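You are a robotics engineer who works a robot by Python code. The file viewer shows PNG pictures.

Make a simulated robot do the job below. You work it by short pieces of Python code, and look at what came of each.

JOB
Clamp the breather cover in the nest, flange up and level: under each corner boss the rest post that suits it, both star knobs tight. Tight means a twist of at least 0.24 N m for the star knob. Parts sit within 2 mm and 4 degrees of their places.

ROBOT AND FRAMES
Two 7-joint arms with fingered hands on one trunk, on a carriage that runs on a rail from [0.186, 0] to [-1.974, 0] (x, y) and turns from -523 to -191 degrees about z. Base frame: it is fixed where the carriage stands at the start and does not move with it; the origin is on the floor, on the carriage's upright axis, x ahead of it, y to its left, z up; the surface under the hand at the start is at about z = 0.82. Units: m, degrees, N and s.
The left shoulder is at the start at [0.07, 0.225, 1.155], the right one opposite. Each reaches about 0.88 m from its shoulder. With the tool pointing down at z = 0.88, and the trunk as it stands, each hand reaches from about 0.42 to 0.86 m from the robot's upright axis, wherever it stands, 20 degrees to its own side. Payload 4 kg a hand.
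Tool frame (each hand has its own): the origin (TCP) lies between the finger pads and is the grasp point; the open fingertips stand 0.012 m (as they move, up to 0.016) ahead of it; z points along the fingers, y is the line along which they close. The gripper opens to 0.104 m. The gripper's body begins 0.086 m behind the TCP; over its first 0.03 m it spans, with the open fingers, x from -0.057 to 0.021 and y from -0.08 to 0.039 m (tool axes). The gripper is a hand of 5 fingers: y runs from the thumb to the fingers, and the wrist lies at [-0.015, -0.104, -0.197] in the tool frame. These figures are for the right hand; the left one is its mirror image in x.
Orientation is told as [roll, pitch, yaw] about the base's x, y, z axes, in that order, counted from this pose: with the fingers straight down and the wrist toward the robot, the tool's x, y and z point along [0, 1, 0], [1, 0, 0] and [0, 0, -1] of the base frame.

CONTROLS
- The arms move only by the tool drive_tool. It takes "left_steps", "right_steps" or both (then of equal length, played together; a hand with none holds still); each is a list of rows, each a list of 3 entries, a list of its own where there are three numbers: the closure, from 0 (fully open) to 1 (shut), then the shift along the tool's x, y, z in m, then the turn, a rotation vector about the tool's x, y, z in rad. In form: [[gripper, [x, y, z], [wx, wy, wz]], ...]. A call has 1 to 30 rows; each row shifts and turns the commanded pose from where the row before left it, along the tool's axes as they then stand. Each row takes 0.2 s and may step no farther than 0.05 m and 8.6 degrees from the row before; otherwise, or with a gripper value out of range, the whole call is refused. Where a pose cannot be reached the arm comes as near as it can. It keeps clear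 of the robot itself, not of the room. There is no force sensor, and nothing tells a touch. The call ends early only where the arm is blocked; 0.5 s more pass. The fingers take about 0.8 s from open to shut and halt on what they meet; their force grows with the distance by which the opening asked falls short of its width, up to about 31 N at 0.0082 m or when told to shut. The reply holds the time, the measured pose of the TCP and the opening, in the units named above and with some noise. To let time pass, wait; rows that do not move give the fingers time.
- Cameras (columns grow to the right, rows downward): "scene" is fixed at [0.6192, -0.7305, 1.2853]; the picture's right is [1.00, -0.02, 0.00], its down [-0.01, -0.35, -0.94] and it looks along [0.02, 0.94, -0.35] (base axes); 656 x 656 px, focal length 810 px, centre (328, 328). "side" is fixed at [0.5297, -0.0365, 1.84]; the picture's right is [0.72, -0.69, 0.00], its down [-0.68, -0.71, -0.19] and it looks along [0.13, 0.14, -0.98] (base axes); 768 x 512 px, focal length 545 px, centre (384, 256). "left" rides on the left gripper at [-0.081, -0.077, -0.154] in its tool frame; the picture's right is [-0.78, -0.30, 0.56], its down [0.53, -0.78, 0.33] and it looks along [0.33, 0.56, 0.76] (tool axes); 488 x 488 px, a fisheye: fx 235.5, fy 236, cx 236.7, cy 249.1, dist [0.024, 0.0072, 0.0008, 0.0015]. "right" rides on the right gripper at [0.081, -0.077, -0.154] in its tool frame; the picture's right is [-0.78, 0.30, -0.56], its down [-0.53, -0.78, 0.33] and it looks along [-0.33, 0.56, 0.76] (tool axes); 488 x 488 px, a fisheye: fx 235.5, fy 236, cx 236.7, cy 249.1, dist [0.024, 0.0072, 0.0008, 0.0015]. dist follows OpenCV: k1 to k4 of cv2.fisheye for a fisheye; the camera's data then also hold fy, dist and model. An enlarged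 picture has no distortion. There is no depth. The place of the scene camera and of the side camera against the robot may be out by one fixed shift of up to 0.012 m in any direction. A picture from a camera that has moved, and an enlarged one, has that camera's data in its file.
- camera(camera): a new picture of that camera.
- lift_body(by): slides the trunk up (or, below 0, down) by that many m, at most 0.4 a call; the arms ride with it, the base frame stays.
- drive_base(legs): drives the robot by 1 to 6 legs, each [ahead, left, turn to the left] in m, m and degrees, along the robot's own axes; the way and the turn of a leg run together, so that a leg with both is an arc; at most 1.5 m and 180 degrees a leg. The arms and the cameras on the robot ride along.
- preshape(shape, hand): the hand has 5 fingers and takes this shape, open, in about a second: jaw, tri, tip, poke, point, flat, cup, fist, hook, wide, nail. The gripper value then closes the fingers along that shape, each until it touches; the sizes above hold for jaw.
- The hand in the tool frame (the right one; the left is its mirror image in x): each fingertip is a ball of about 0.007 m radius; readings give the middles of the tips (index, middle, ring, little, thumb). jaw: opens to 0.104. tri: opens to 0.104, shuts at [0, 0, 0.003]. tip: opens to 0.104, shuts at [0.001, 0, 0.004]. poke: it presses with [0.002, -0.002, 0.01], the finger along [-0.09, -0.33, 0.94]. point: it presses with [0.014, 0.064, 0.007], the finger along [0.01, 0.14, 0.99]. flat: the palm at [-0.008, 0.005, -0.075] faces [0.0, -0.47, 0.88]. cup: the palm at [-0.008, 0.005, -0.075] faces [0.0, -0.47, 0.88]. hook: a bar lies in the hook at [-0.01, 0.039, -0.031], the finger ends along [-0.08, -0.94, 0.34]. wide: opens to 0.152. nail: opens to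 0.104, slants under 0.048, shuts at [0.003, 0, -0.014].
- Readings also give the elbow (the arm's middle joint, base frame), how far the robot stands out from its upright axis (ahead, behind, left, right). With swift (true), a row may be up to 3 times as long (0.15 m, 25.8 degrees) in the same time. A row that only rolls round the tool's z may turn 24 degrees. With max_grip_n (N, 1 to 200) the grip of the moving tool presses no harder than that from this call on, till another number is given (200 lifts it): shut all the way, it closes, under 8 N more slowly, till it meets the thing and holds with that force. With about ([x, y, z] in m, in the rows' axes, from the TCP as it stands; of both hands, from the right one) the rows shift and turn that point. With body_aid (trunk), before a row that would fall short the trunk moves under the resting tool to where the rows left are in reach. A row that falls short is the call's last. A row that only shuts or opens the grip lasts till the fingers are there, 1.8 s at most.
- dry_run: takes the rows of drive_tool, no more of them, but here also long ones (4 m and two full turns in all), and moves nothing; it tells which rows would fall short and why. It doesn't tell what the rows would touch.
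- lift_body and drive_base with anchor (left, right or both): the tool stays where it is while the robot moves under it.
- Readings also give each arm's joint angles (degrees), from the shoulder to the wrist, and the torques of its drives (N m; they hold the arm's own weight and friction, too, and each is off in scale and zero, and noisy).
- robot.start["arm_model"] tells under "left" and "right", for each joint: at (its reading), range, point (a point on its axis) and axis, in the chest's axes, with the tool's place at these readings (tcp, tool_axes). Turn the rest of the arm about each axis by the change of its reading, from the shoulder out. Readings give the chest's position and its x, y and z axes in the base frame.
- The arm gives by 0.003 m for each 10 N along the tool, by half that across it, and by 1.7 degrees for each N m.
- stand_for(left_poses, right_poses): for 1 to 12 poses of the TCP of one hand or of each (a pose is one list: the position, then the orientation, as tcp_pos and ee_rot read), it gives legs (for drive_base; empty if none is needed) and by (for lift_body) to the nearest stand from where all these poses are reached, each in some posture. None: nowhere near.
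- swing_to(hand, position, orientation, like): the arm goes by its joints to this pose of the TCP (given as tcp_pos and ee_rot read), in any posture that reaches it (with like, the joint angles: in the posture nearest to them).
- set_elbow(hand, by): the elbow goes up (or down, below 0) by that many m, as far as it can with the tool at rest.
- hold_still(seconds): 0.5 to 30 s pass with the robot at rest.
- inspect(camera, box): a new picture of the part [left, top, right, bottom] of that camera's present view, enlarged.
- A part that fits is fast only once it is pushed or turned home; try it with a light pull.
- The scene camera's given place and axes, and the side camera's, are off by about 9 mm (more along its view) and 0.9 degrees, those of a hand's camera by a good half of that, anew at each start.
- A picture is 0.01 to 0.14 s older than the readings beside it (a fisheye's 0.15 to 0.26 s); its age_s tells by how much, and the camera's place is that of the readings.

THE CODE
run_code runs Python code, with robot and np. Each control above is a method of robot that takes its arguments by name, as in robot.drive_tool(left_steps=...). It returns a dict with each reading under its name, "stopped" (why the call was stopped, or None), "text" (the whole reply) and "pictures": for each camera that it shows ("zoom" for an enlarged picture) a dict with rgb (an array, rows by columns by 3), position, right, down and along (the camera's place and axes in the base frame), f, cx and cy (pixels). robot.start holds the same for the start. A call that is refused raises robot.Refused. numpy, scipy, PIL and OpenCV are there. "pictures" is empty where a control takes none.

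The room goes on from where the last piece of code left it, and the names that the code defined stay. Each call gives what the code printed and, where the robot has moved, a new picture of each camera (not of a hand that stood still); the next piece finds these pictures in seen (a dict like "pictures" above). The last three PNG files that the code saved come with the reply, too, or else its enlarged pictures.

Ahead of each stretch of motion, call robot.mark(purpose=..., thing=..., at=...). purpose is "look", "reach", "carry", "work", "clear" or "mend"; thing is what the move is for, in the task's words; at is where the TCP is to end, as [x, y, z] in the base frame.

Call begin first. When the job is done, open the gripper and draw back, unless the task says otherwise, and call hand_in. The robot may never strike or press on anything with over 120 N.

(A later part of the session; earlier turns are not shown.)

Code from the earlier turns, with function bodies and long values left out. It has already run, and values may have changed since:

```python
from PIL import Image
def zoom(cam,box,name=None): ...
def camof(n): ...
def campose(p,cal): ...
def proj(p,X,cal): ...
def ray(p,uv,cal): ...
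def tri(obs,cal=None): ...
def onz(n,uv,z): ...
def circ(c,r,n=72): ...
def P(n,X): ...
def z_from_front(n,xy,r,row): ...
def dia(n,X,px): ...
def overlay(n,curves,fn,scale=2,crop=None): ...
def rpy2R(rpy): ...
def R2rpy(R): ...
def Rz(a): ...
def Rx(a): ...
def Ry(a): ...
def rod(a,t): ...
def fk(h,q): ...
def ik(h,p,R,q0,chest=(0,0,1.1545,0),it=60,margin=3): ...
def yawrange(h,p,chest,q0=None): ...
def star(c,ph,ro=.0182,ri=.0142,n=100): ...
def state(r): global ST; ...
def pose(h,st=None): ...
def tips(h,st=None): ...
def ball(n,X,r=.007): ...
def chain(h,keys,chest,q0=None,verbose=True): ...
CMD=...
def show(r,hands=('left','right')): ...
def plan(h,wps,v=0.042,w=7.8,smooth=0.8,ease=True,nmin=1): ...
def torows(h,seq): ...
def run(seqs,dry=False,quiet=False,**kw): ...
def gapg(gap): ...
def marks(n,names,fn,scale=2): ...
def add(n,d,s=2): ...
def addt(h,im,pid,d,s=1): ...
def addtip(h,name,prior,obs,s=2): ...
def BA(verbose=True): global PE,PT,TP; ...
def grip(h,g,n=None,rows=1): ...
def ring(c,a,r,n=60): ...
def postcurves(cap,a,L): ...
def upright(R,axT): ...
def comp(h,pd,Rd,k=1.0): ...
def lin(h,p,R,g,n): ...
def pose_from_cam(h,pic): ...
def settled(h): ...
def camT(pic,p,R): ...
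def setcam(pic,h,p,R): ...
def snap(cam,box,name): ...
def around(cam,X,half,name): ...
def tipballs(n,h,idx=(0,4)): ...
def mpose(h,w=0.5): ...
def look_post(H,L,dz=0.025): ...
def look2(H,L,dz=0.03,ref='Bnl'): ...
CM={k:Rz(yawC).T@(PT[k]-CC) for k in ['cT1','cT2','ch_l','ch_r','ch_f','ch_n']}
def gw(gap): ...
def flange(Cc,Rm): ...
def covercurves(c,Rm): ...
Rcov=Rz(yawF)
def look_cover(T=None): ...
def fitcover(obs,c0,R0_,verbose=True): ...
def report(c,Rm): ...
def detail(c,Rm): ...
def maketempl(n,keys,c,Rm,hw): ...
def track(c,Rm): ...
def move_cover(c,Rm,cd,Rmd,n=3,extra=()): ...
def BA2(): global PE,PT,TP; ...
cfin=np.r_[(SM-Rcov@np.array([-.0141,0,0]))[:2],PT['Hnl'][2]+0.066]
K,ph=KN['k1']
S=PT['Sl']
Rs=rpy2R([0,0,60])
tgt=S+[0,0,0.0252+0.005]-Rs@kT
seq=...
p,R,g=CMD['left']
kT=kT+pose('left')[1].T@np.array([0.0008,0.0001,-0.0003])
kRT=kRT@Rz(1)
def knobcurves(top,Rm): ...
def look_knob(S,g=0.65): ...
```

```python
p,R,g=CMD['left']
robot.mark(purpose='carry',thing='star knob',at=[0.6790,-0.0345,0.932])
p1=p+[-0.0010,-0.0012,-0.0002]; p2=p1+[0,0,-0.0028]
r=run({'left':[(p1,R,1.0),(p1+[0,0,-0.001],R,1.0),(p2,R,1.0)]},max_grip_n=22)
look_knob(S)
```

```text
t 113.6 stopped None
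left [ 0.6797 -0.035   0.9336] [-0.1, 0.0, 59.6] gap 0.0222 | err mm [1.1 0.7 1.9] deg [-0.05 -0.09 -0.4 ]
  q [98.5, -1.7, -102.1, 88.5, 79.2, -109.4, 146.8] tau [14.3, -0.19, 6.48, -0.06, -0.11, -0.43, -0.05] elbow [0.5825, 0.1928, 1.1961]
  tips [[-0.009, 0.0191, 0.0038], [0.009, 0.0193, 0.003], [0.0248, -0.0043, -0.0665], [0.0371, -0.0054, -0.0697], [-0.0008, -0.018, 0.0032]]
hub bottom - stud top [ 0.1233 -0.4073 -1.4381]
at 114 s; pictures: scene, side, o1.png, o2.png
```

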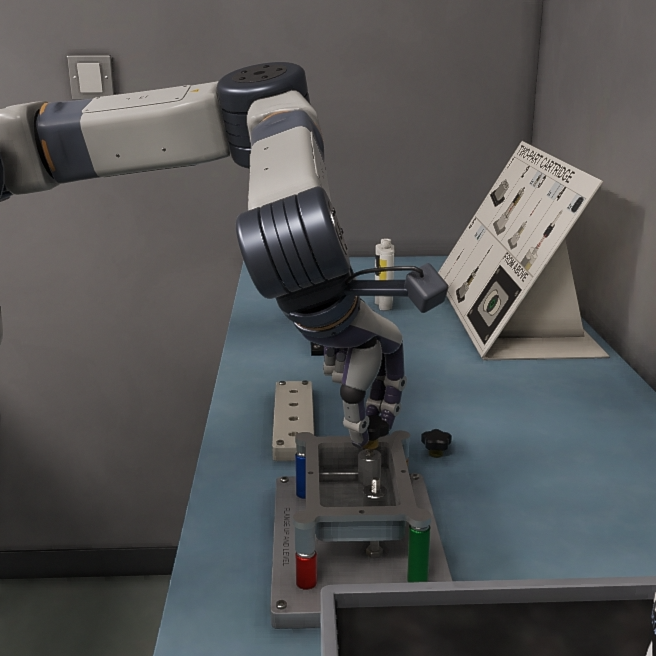

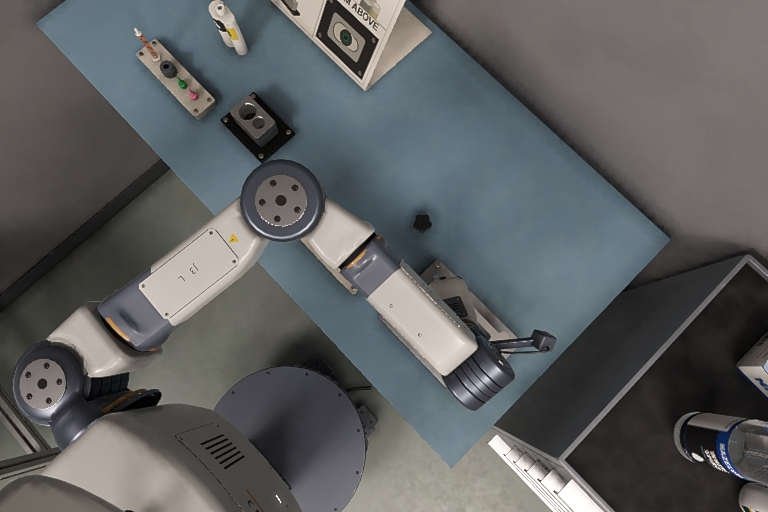

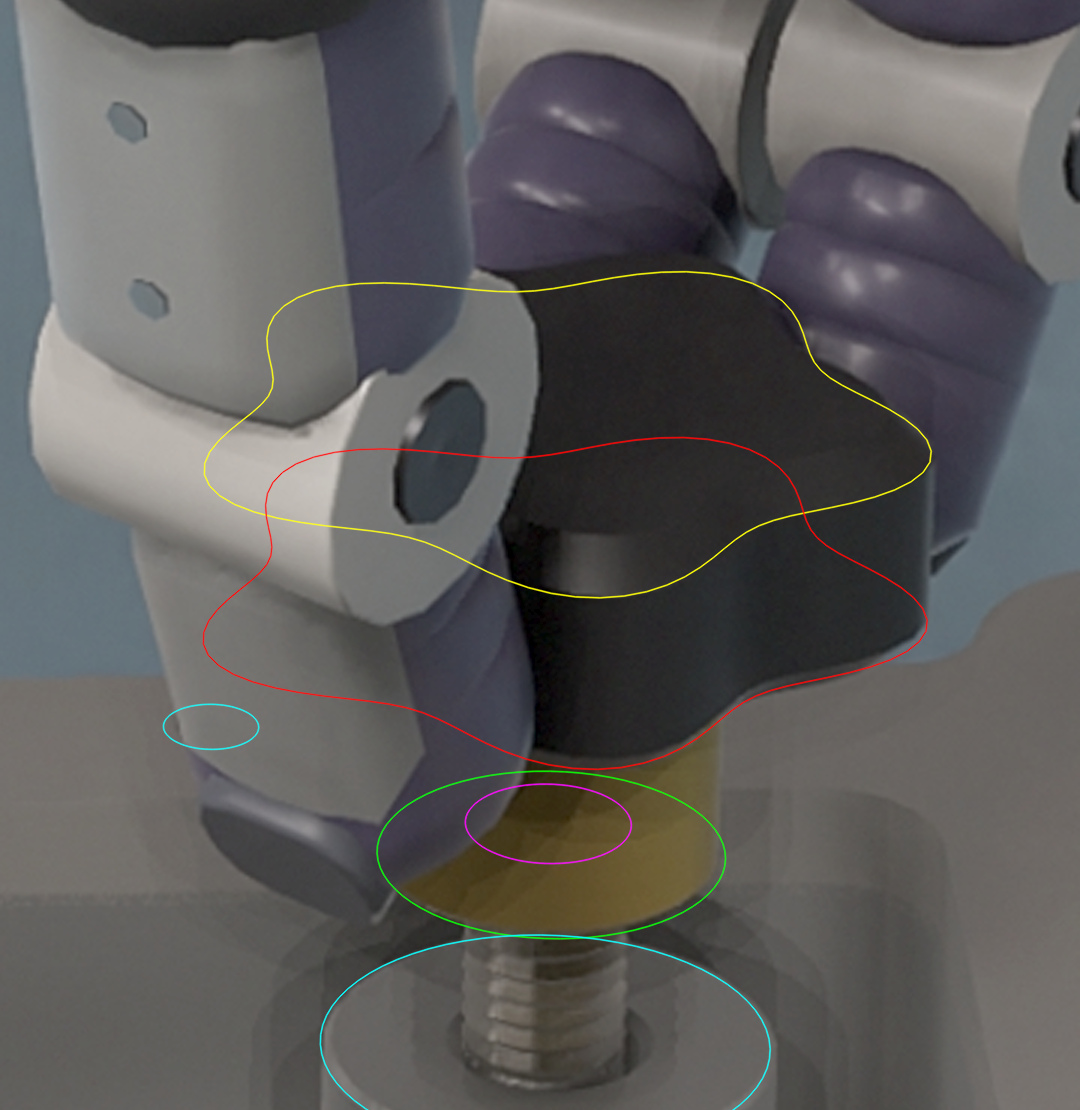

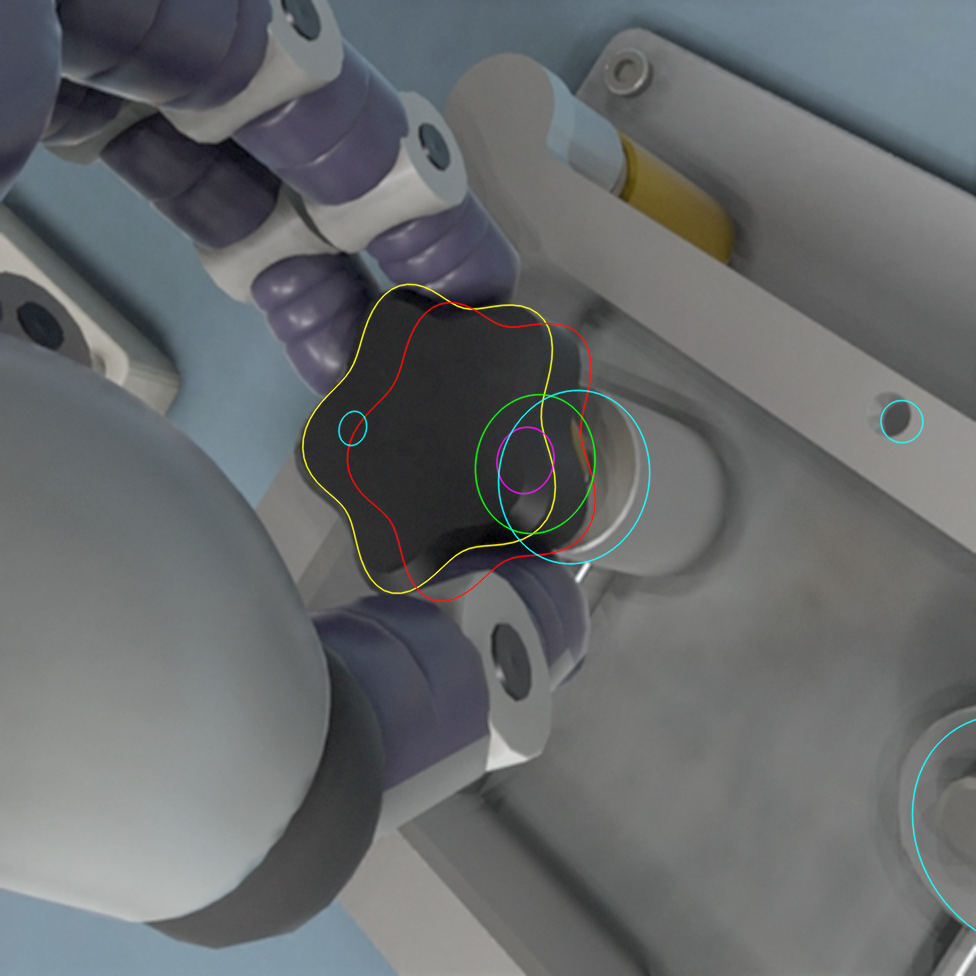

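```python
p,R,g=CMD['left']
r=run({'left':lin('left',p+[0,0,-0.003],R,1.0,2)})
look_knob(S)
```

```text
t 114.1 stopped None
left [ 0.6787 -0.0344  0.9323] [-0.2, -0.1, 59.5] gap 0.0222 | err mm [0.1 1.3 3.6] deg [-0.01 -0.22 -0.5 ]
  q [98.4, -1.7, -102.3, 88.7, 79.0, -109.4, 147.0] tau [12.36, 0.18, 5.91, -0.01, 0.26, 0.21, -0.17] elbow [0.5851, 0.1965, 1.1917]
  tips [[-0.009, 0.0191, 0.0038], [0.009, 0.0193, 0.003], [0.0248, -0.0043, -0.0665], [0.0371, -0.0054, -0.0697], [-0.0008, -0.018, 0.0032]]
hub bottom - stud top [-0.8219  0.2049 -2.7353]
at 114 s; pictures: scene, side, o1.png, o2.png
```

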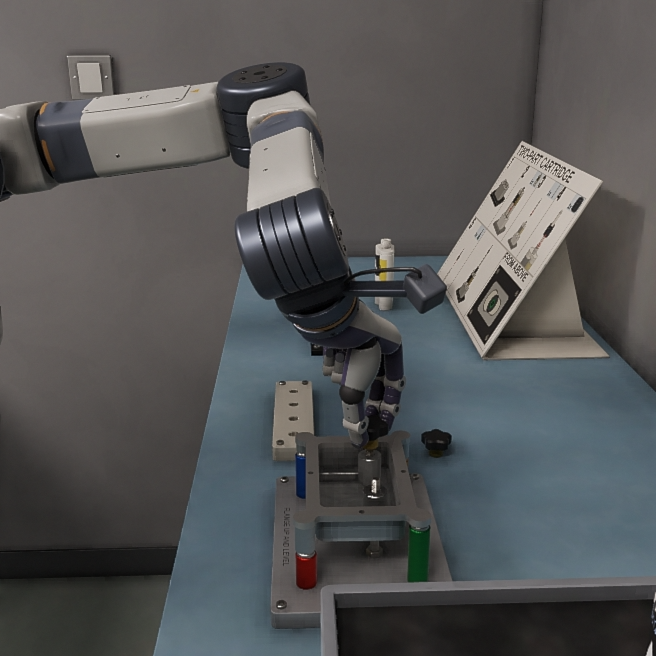

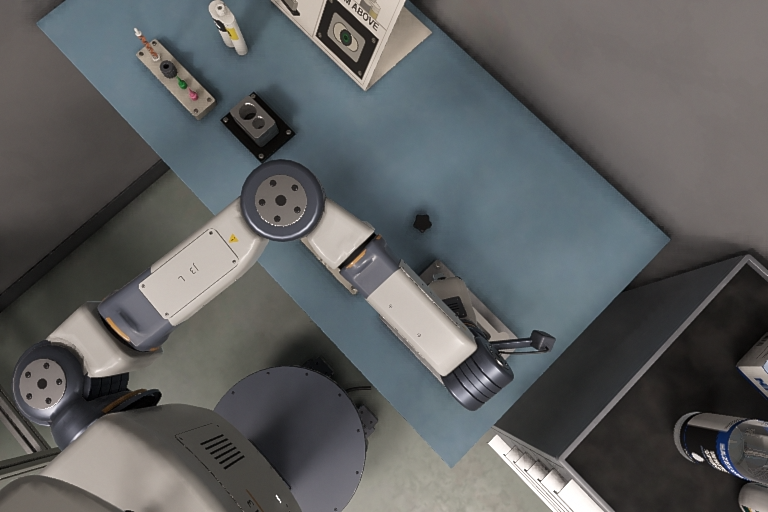

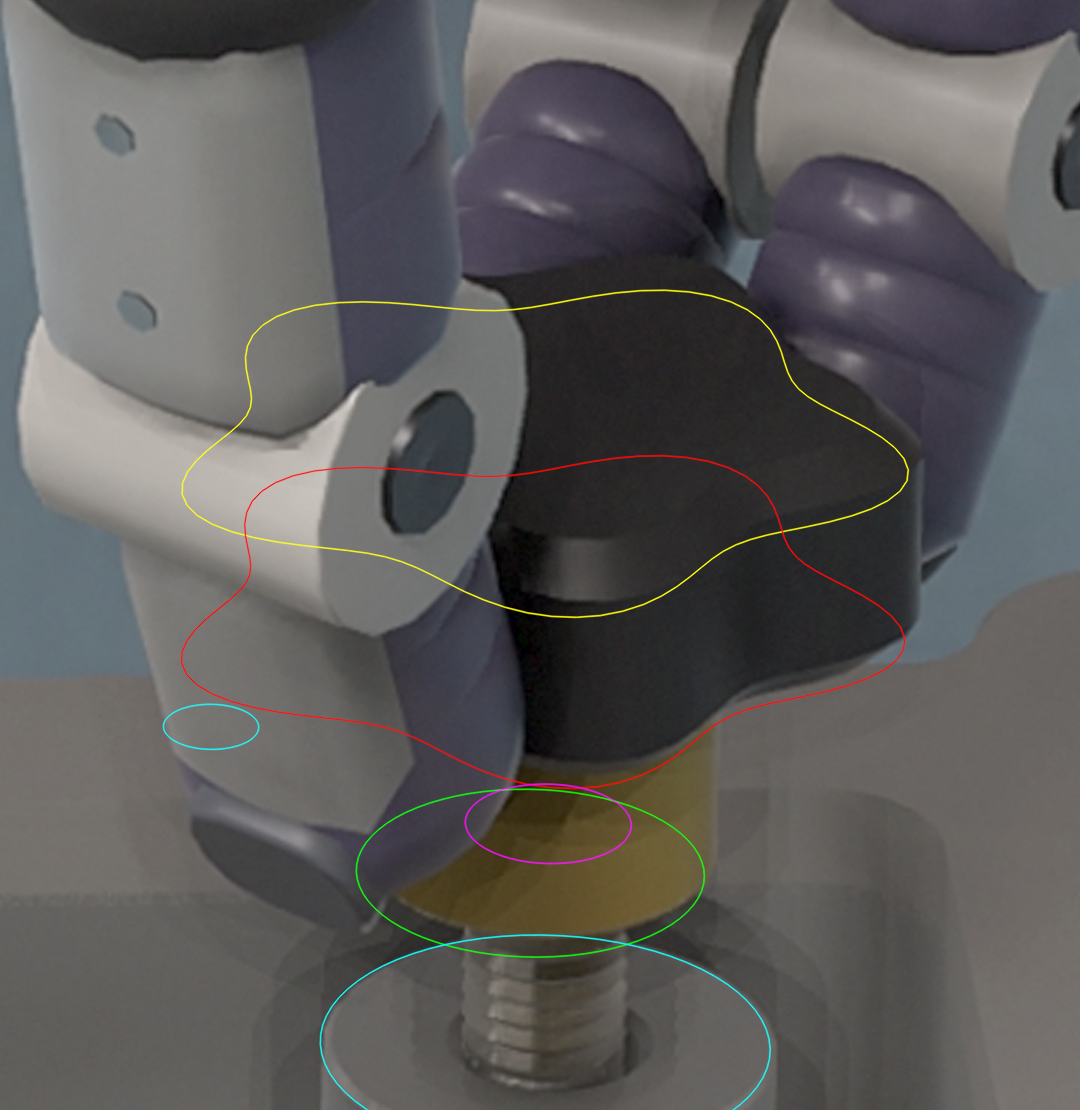

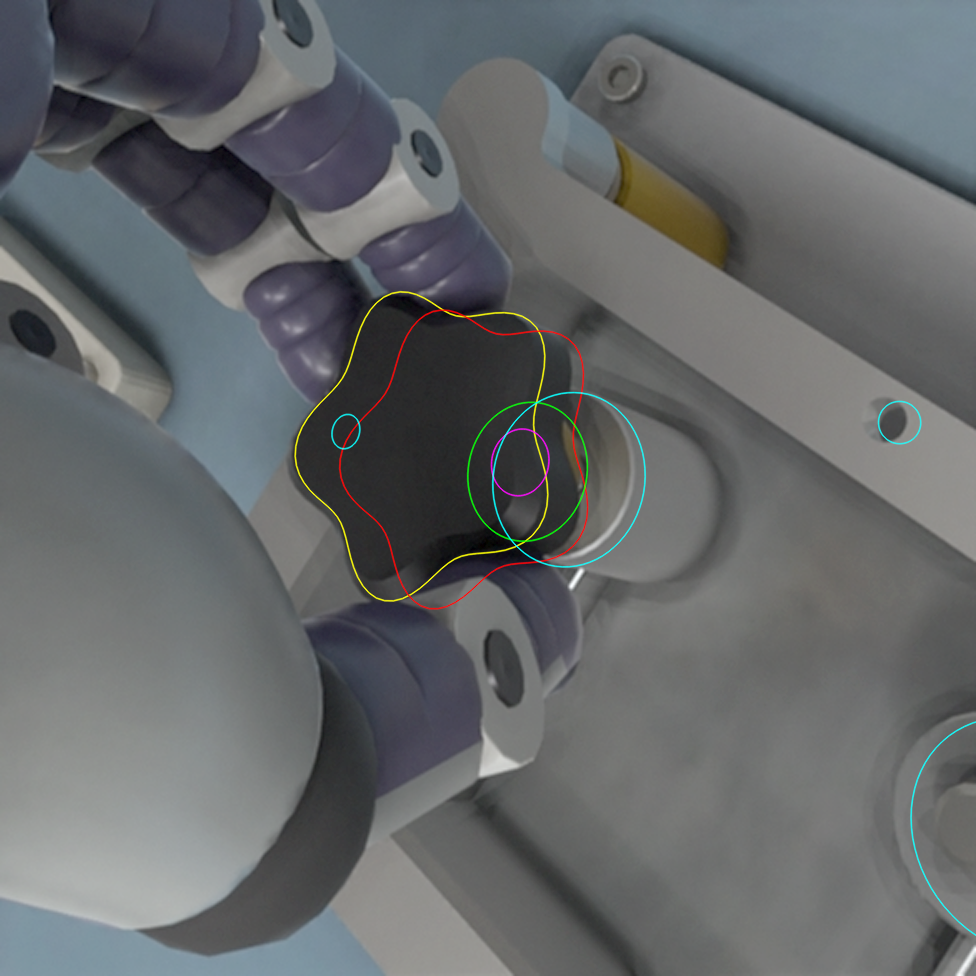

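```python
def turnseq(deg,dz,g,step=8.2,ax=None,shift=(0,0)):
    p,R,g0=CMD['left']; ax=np.r_[kT[:2],0] if ax is None else np.array(ax)
    c=p+R@ax; n=int(np.ceil(abs(deg)/step-1e-9)); out=[]
    for s in np.arange(1,n+1)/n:
        R2=Rz(deg*s)@R; out.append((c-R2@ax+np.r_[shift,dz]*s,R2,g))
    return out
print(Rz(90))
p,R,g=CMD['left']; print('cmd axis',p+R@np.r_[kT[:2],0])
robot.mark(purpose='work',thing='star knob',at=[0.6804,-0.0334,0.923])
r=run({'left':turnseq(-108,-0.0004,1.0)})
look_knob(S)
```

```text
[[ 0. -1.  0.]
 [ 1.  0.  0.]
 [ 0.  0.  1.]]
cmd axis [ 0.6794 -0.0345  0.9287]
t 117.3 stopped None
left [ 0.6793 -0.0334  0.9293] [-0.1, -0.2, -48.4] gap 0.0225 | err mm [ 0.8 -0.1  1. ] deg [-0.22 -0.06 -0.4 ]
  q [103.5, 25.6, -109.9, 110.4, 68.4, -44.0, 48.9] tau [14.08, -1.15, 8.54, -0.03, -0.11, 1.43, 0.09] elbow [0.5542, 0.3557, 1.218]
  tips [[-0.0077, 0.0195, 0.0042], [0.009, 0.0193, 0.003], [0.0248, -0.0043, -0.0665], [0.0371, -0.0054, -0.0697], [-0.0008, -0.0192, 0.0027]]
hub bottom - stud top [-0.1451 -1.2429 -5.7328]
at 117 s; pictures: scene, left, side, o1.png, o2.png
```

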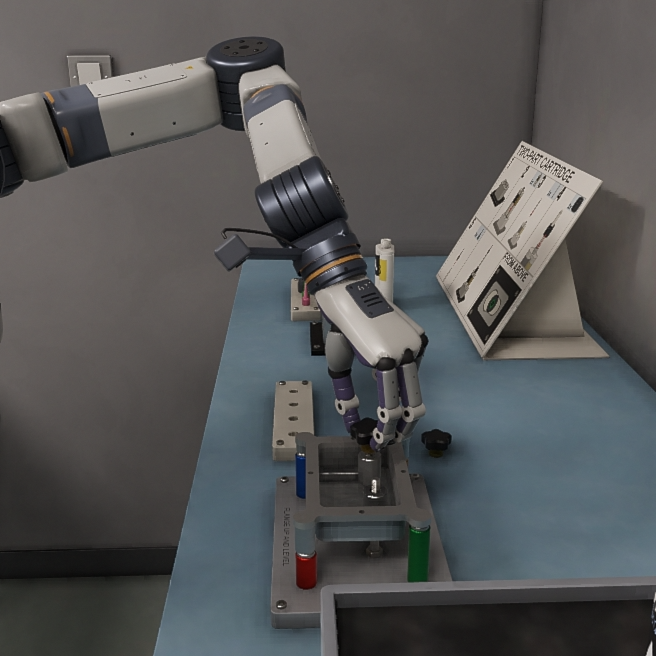

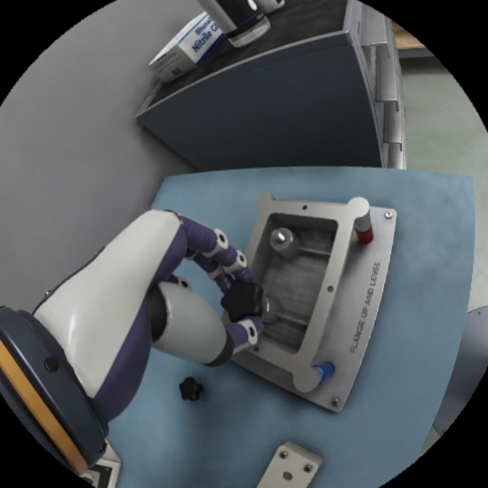

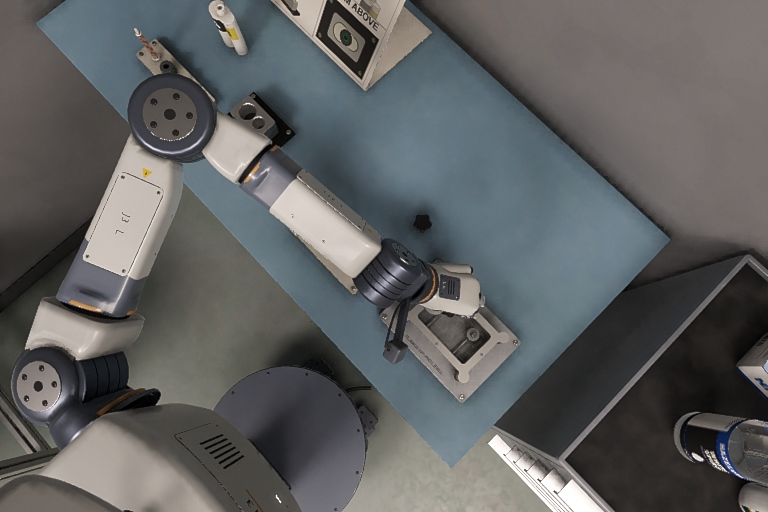

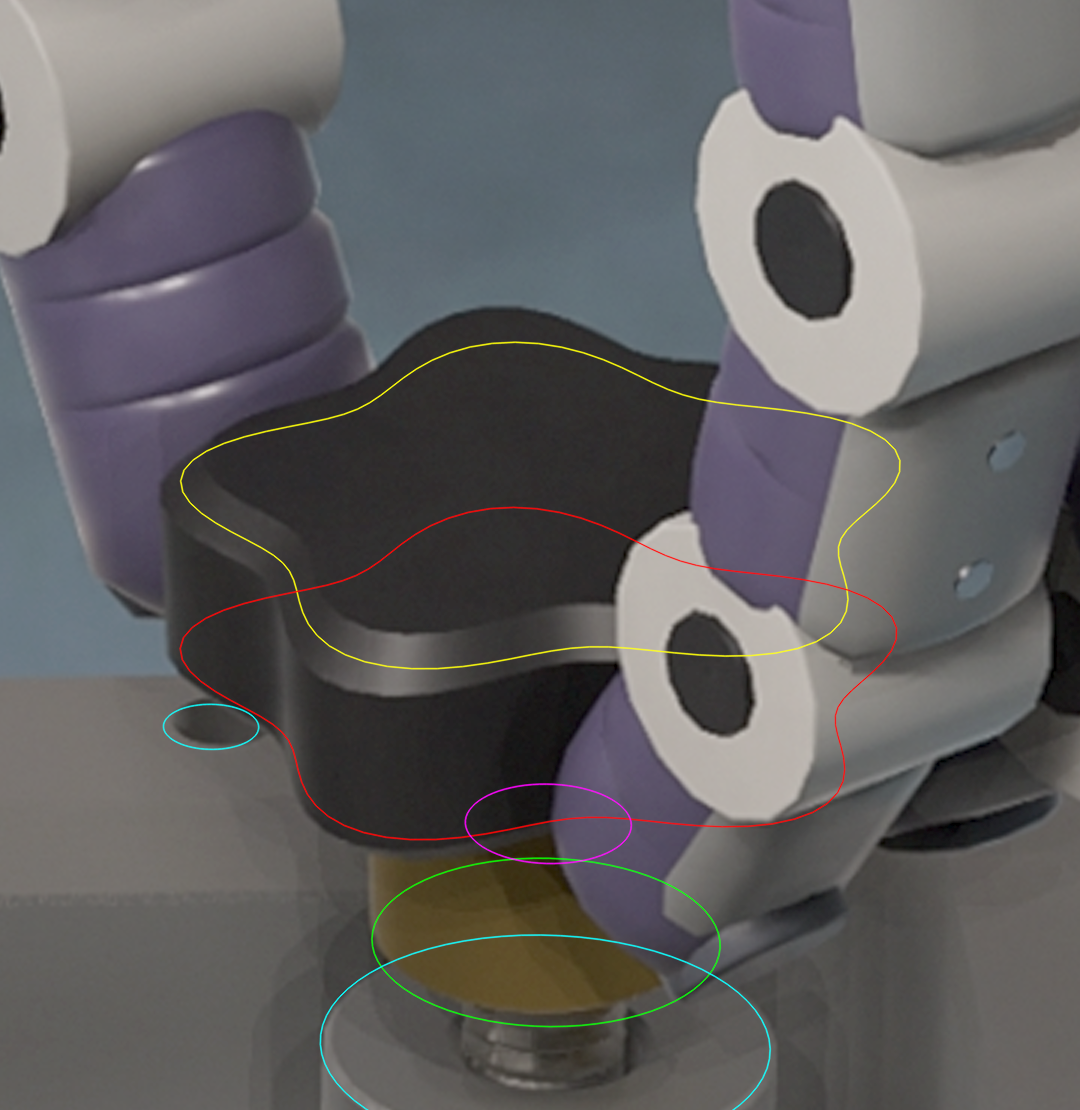

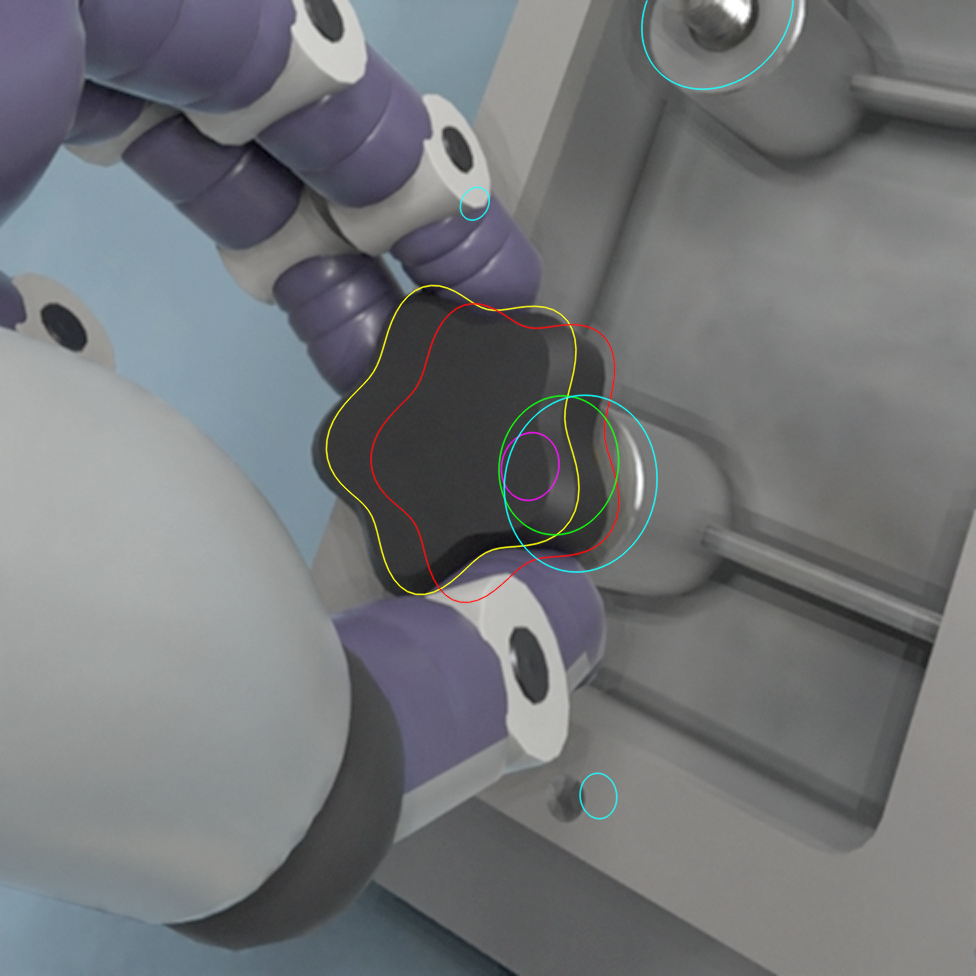

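```python
p,R,g=CMD['left']
p1=p+[0.0009,0.0013,-0.0008]
r=run({'left':[(p1,R,1.0),(p1+[0,0,-0.0012],R,1.0),(p1+[0,0,-0.0024],R,1.0)]})
look_knob(S)
```

```text
t 118.1 stopped None
left [ 0.6795 -0.0327  0.9276] [-0.2, -0.3, -48.2] gap 0.0226 | err mm [ 0.1 -0.7  2.5] deg [-0.36 -0.05 -0.2 ]
  q [103.2, 25.9, -110.0, 110.3, 68.2, -43.8, 48.9] tau [13.55, -0.66, 7.96, 0.13, -0.3, 1.14, 0.06] elbow [0.558, 0.3583, 1.215]
  tips [[-0.0077, 0.0195, 0.0042], [0.009, 0.0193, 0.003], [0.0248, -0.0043, -0.0665], [0.0371, -0.0054, -0.0697], [-0.0008, -0.0192, 0.0027]]
hub bottom - stud top [ 0.0561 -0.5939 -7.4299]
at 118 s; pictures: scene, side, o1.png, o2.png
```

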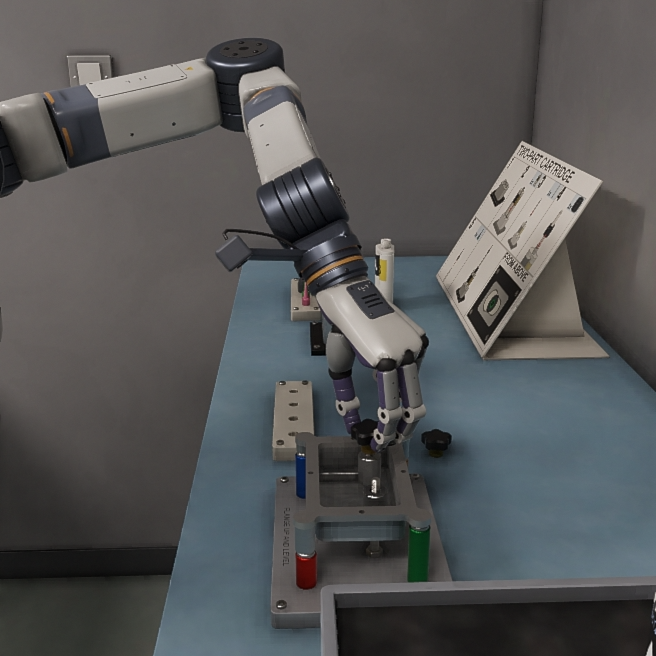

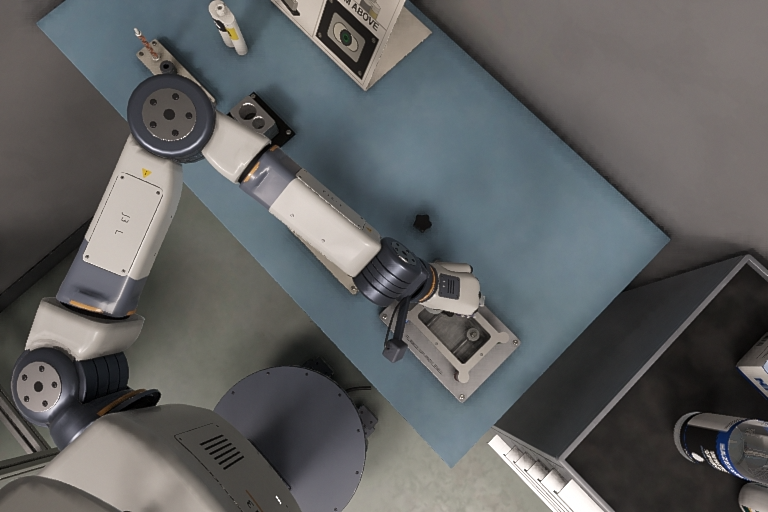

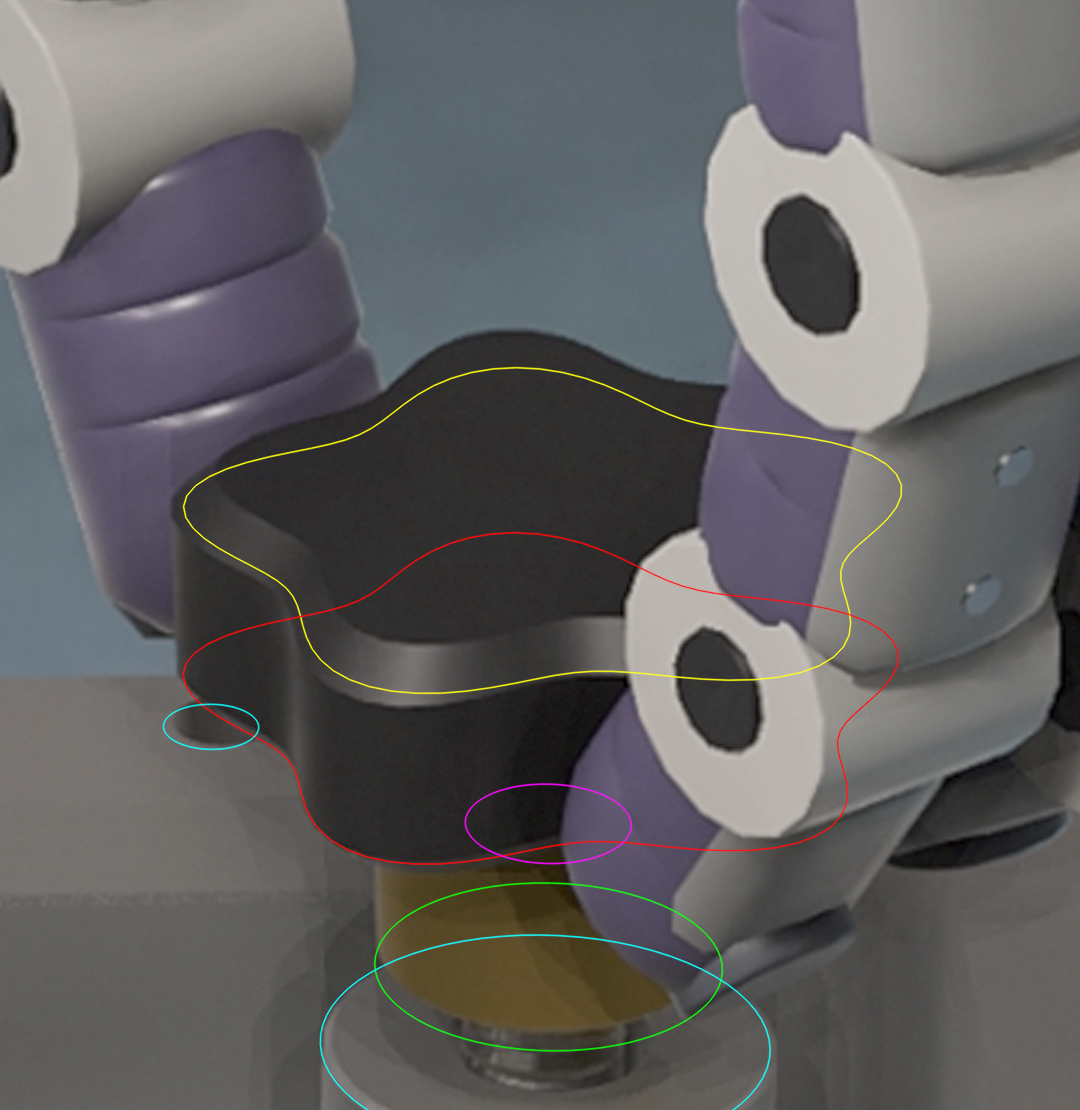

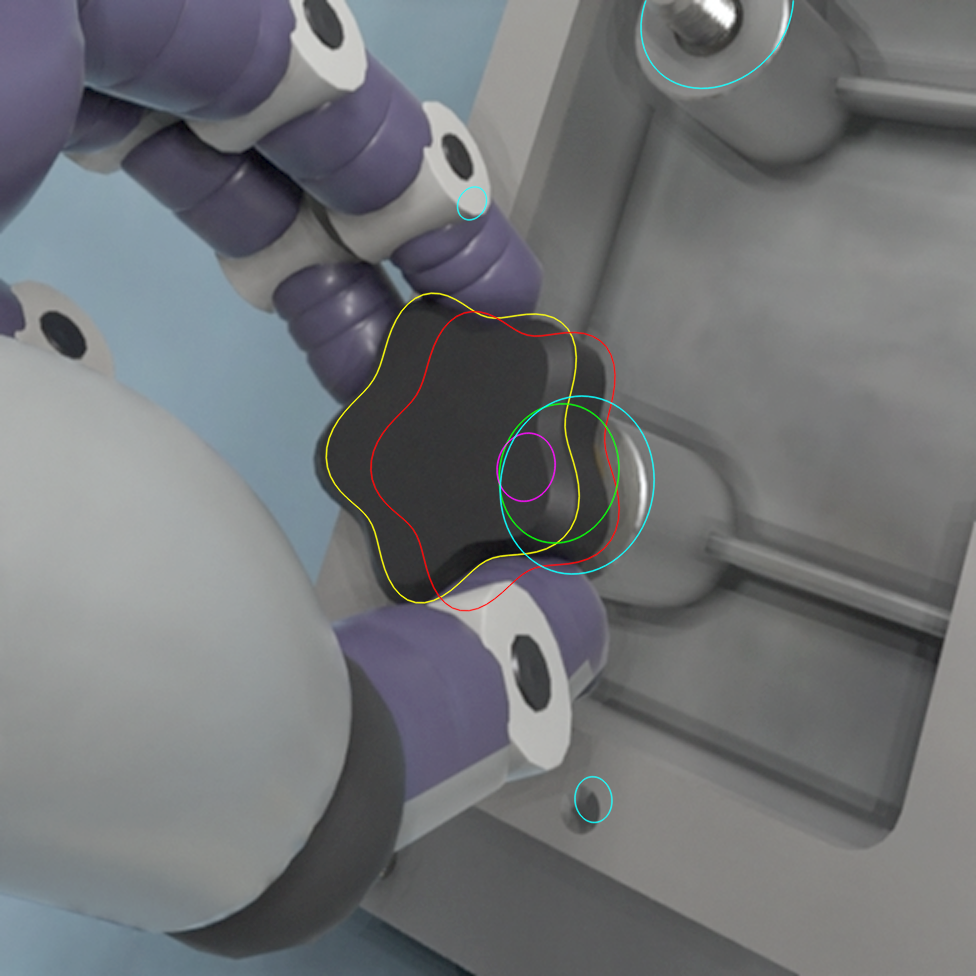

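```python
r=run({'left':turnseq(-108,-0.002,1.0,shift=(0.0003,0.0))})
look_knob(S)
```

```text
t 121.4 stopped None
left [ 0.6814 -0.0341  0.9258] [0.2, -0.6, -156.4] gap 0.022 | err mm [-0.6 -1.4  2.7] deg [-0.43  0.47 -0.4 ]
  q [88.8, 7.5, -91.8, 63.1, 126.9, -94.6, -100.1] tau [15.83, 0.22, 4.94, 0.46, 0.12, -0.79, -0.05] elbow [0.5887, 0.249, 1.1354]
  tips [[-0.0105, 0.018, 0.0033], [0.009, 0.0193, 0.003], [0.0248, -0.0043, -0.0665], [0.0371, -0.0054, -0.0697], [-0.0008, -0.0192, 0.0027]]
hub bottom - stud top [-0.5481 -1.4253 -9.2217]
at 121 s; pictures: scene, left, side, o1.png, o2.png
```

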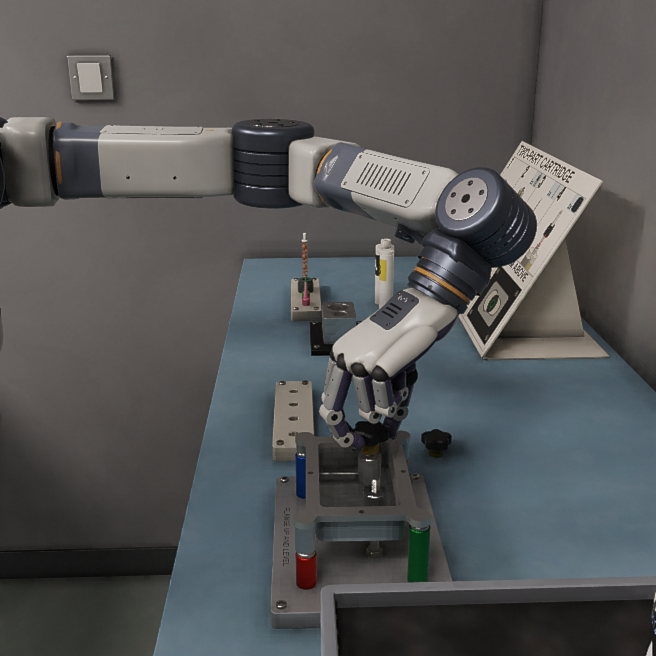

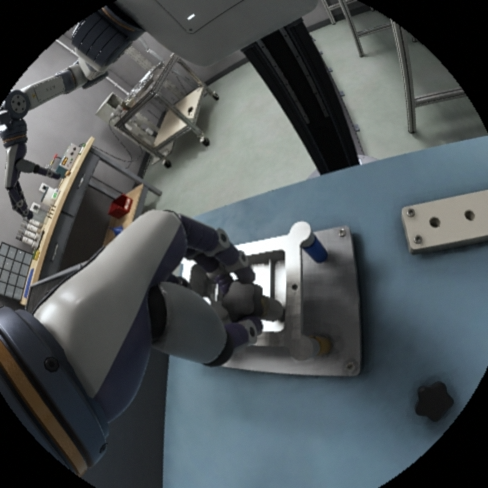

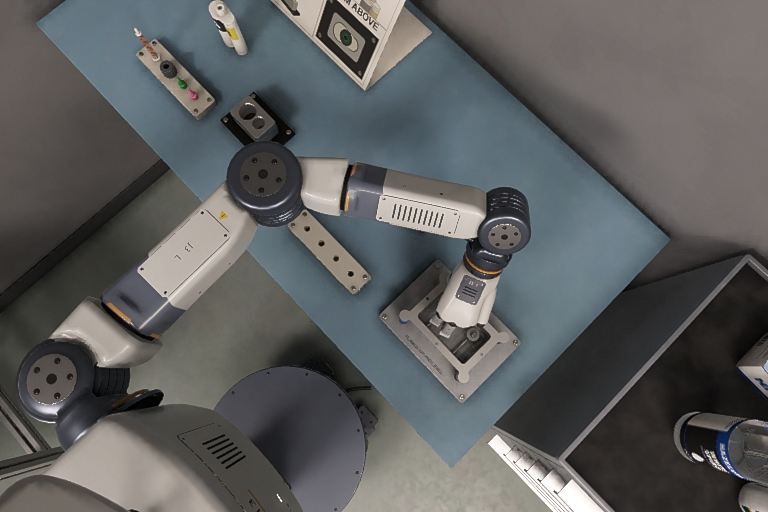

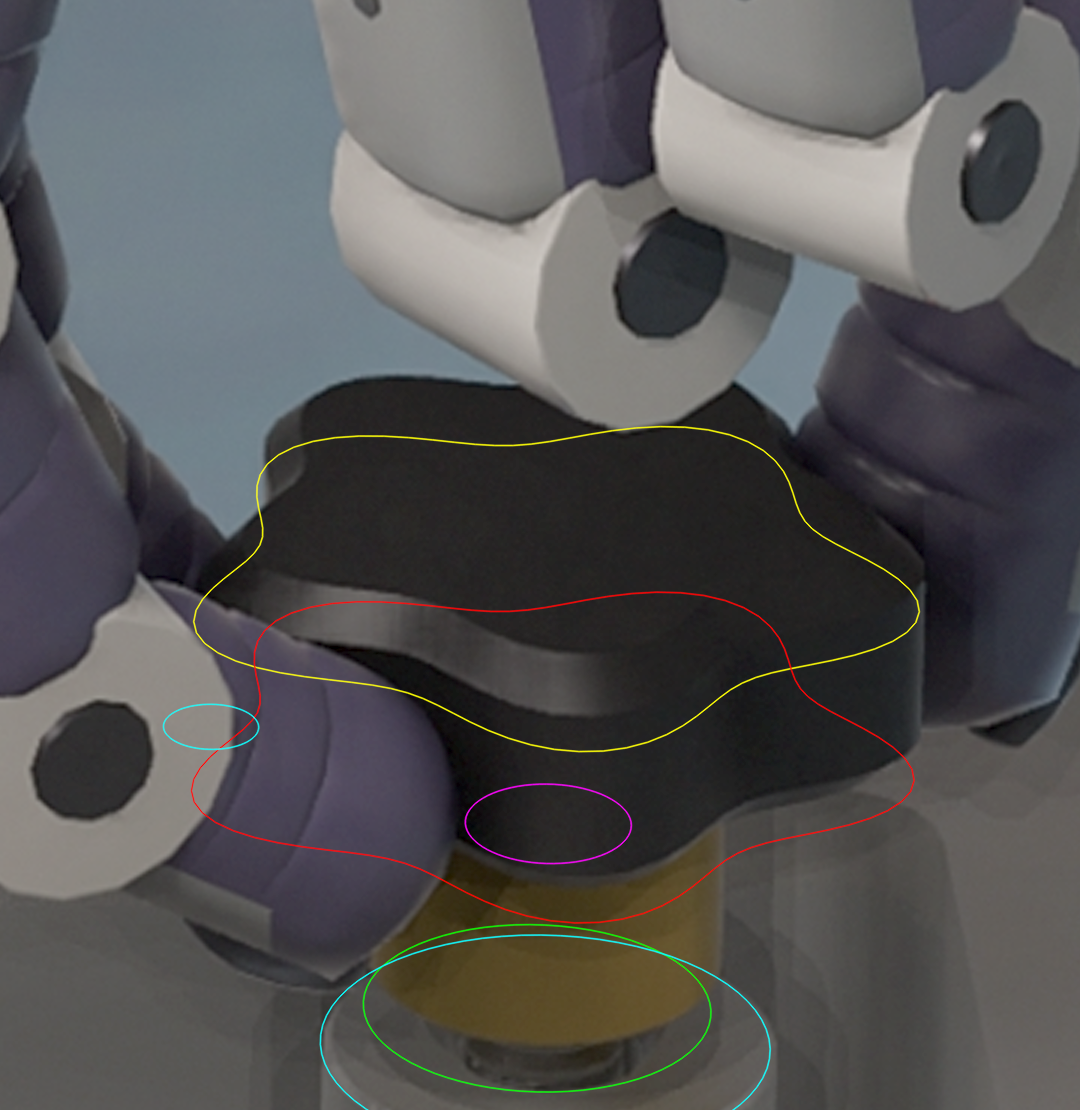

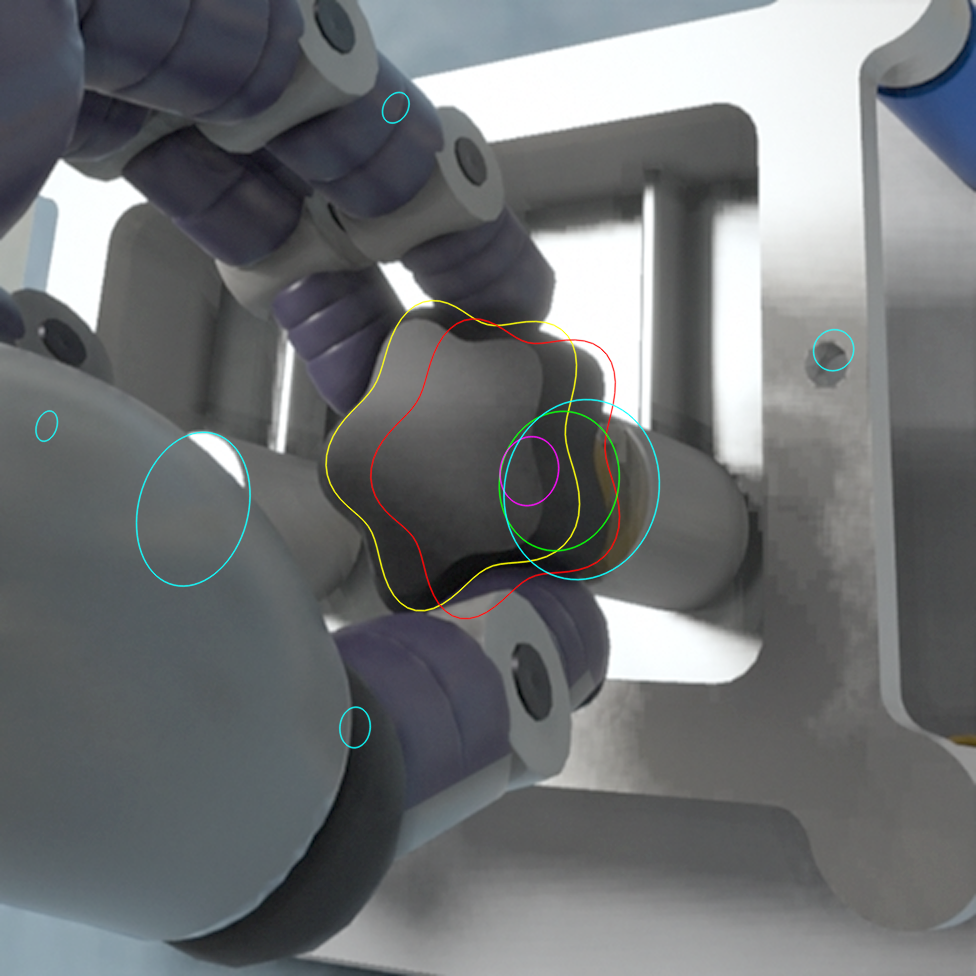

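```python
def rollseq(S,z1,deg,g,step,ax=(0,0.001)):
    p,R,g0=CMD['left']; ax=np.r_[ax,0]; n=int(np.ceil(abs(deg)/step-1e-9)); out=[]
    c0=p+R@ax; c1=np.r_[S[:2],z1]
    for s in np.arange(1,n+1)/n:
        R2=Rz(deg*s)@R; out.append((c0+s*(c1-c0)-R2@ax,R2,g))
    return out
p,R,g=CMD['left']; go=gapg(0.048)
robot.mark(purpose='work',thing='star knob',at=[0.6804,-0.0334,0.925])
seq=[(p,R,go)]+rollseq(S,0.9255,216,go,24)
try:
    r=run({'left':seq})
except robot.Refused as e:
    print('refused',e)
look_knob(S)
```

```text
t 125.2 stopped None
left [ 0.6807 -0.0347  0.9291] [-0.2, 0.1, 60.1] gap 0.0482 | err mm [ 0.8 -0.5  3.6] deg [-0.19 -0.12  0.1 ]
  q [99.9, -1.9, -103.3, 88.3, 80.8, -108.2, 147.1] tau [14.28, 0.66, 6.58, -0.63, -0.23, -0.86, -0.1] elbow [0.5863, 0.1961, 1.1972]
  tips [[-0.0092, 0.0312, 0.0046], [0.0086, 0.0311, 0.0039], [0.0252, -0.0077, -0.0551], [0.0357, -0.0093, -0.061], [0.0003, -0.0323, 0.0029]]
hub bottom - stud top [ 1.1268 -0.1527 -5.9404]
at 125 s; pictures: scene, left, side, o1.png, o2.png
```

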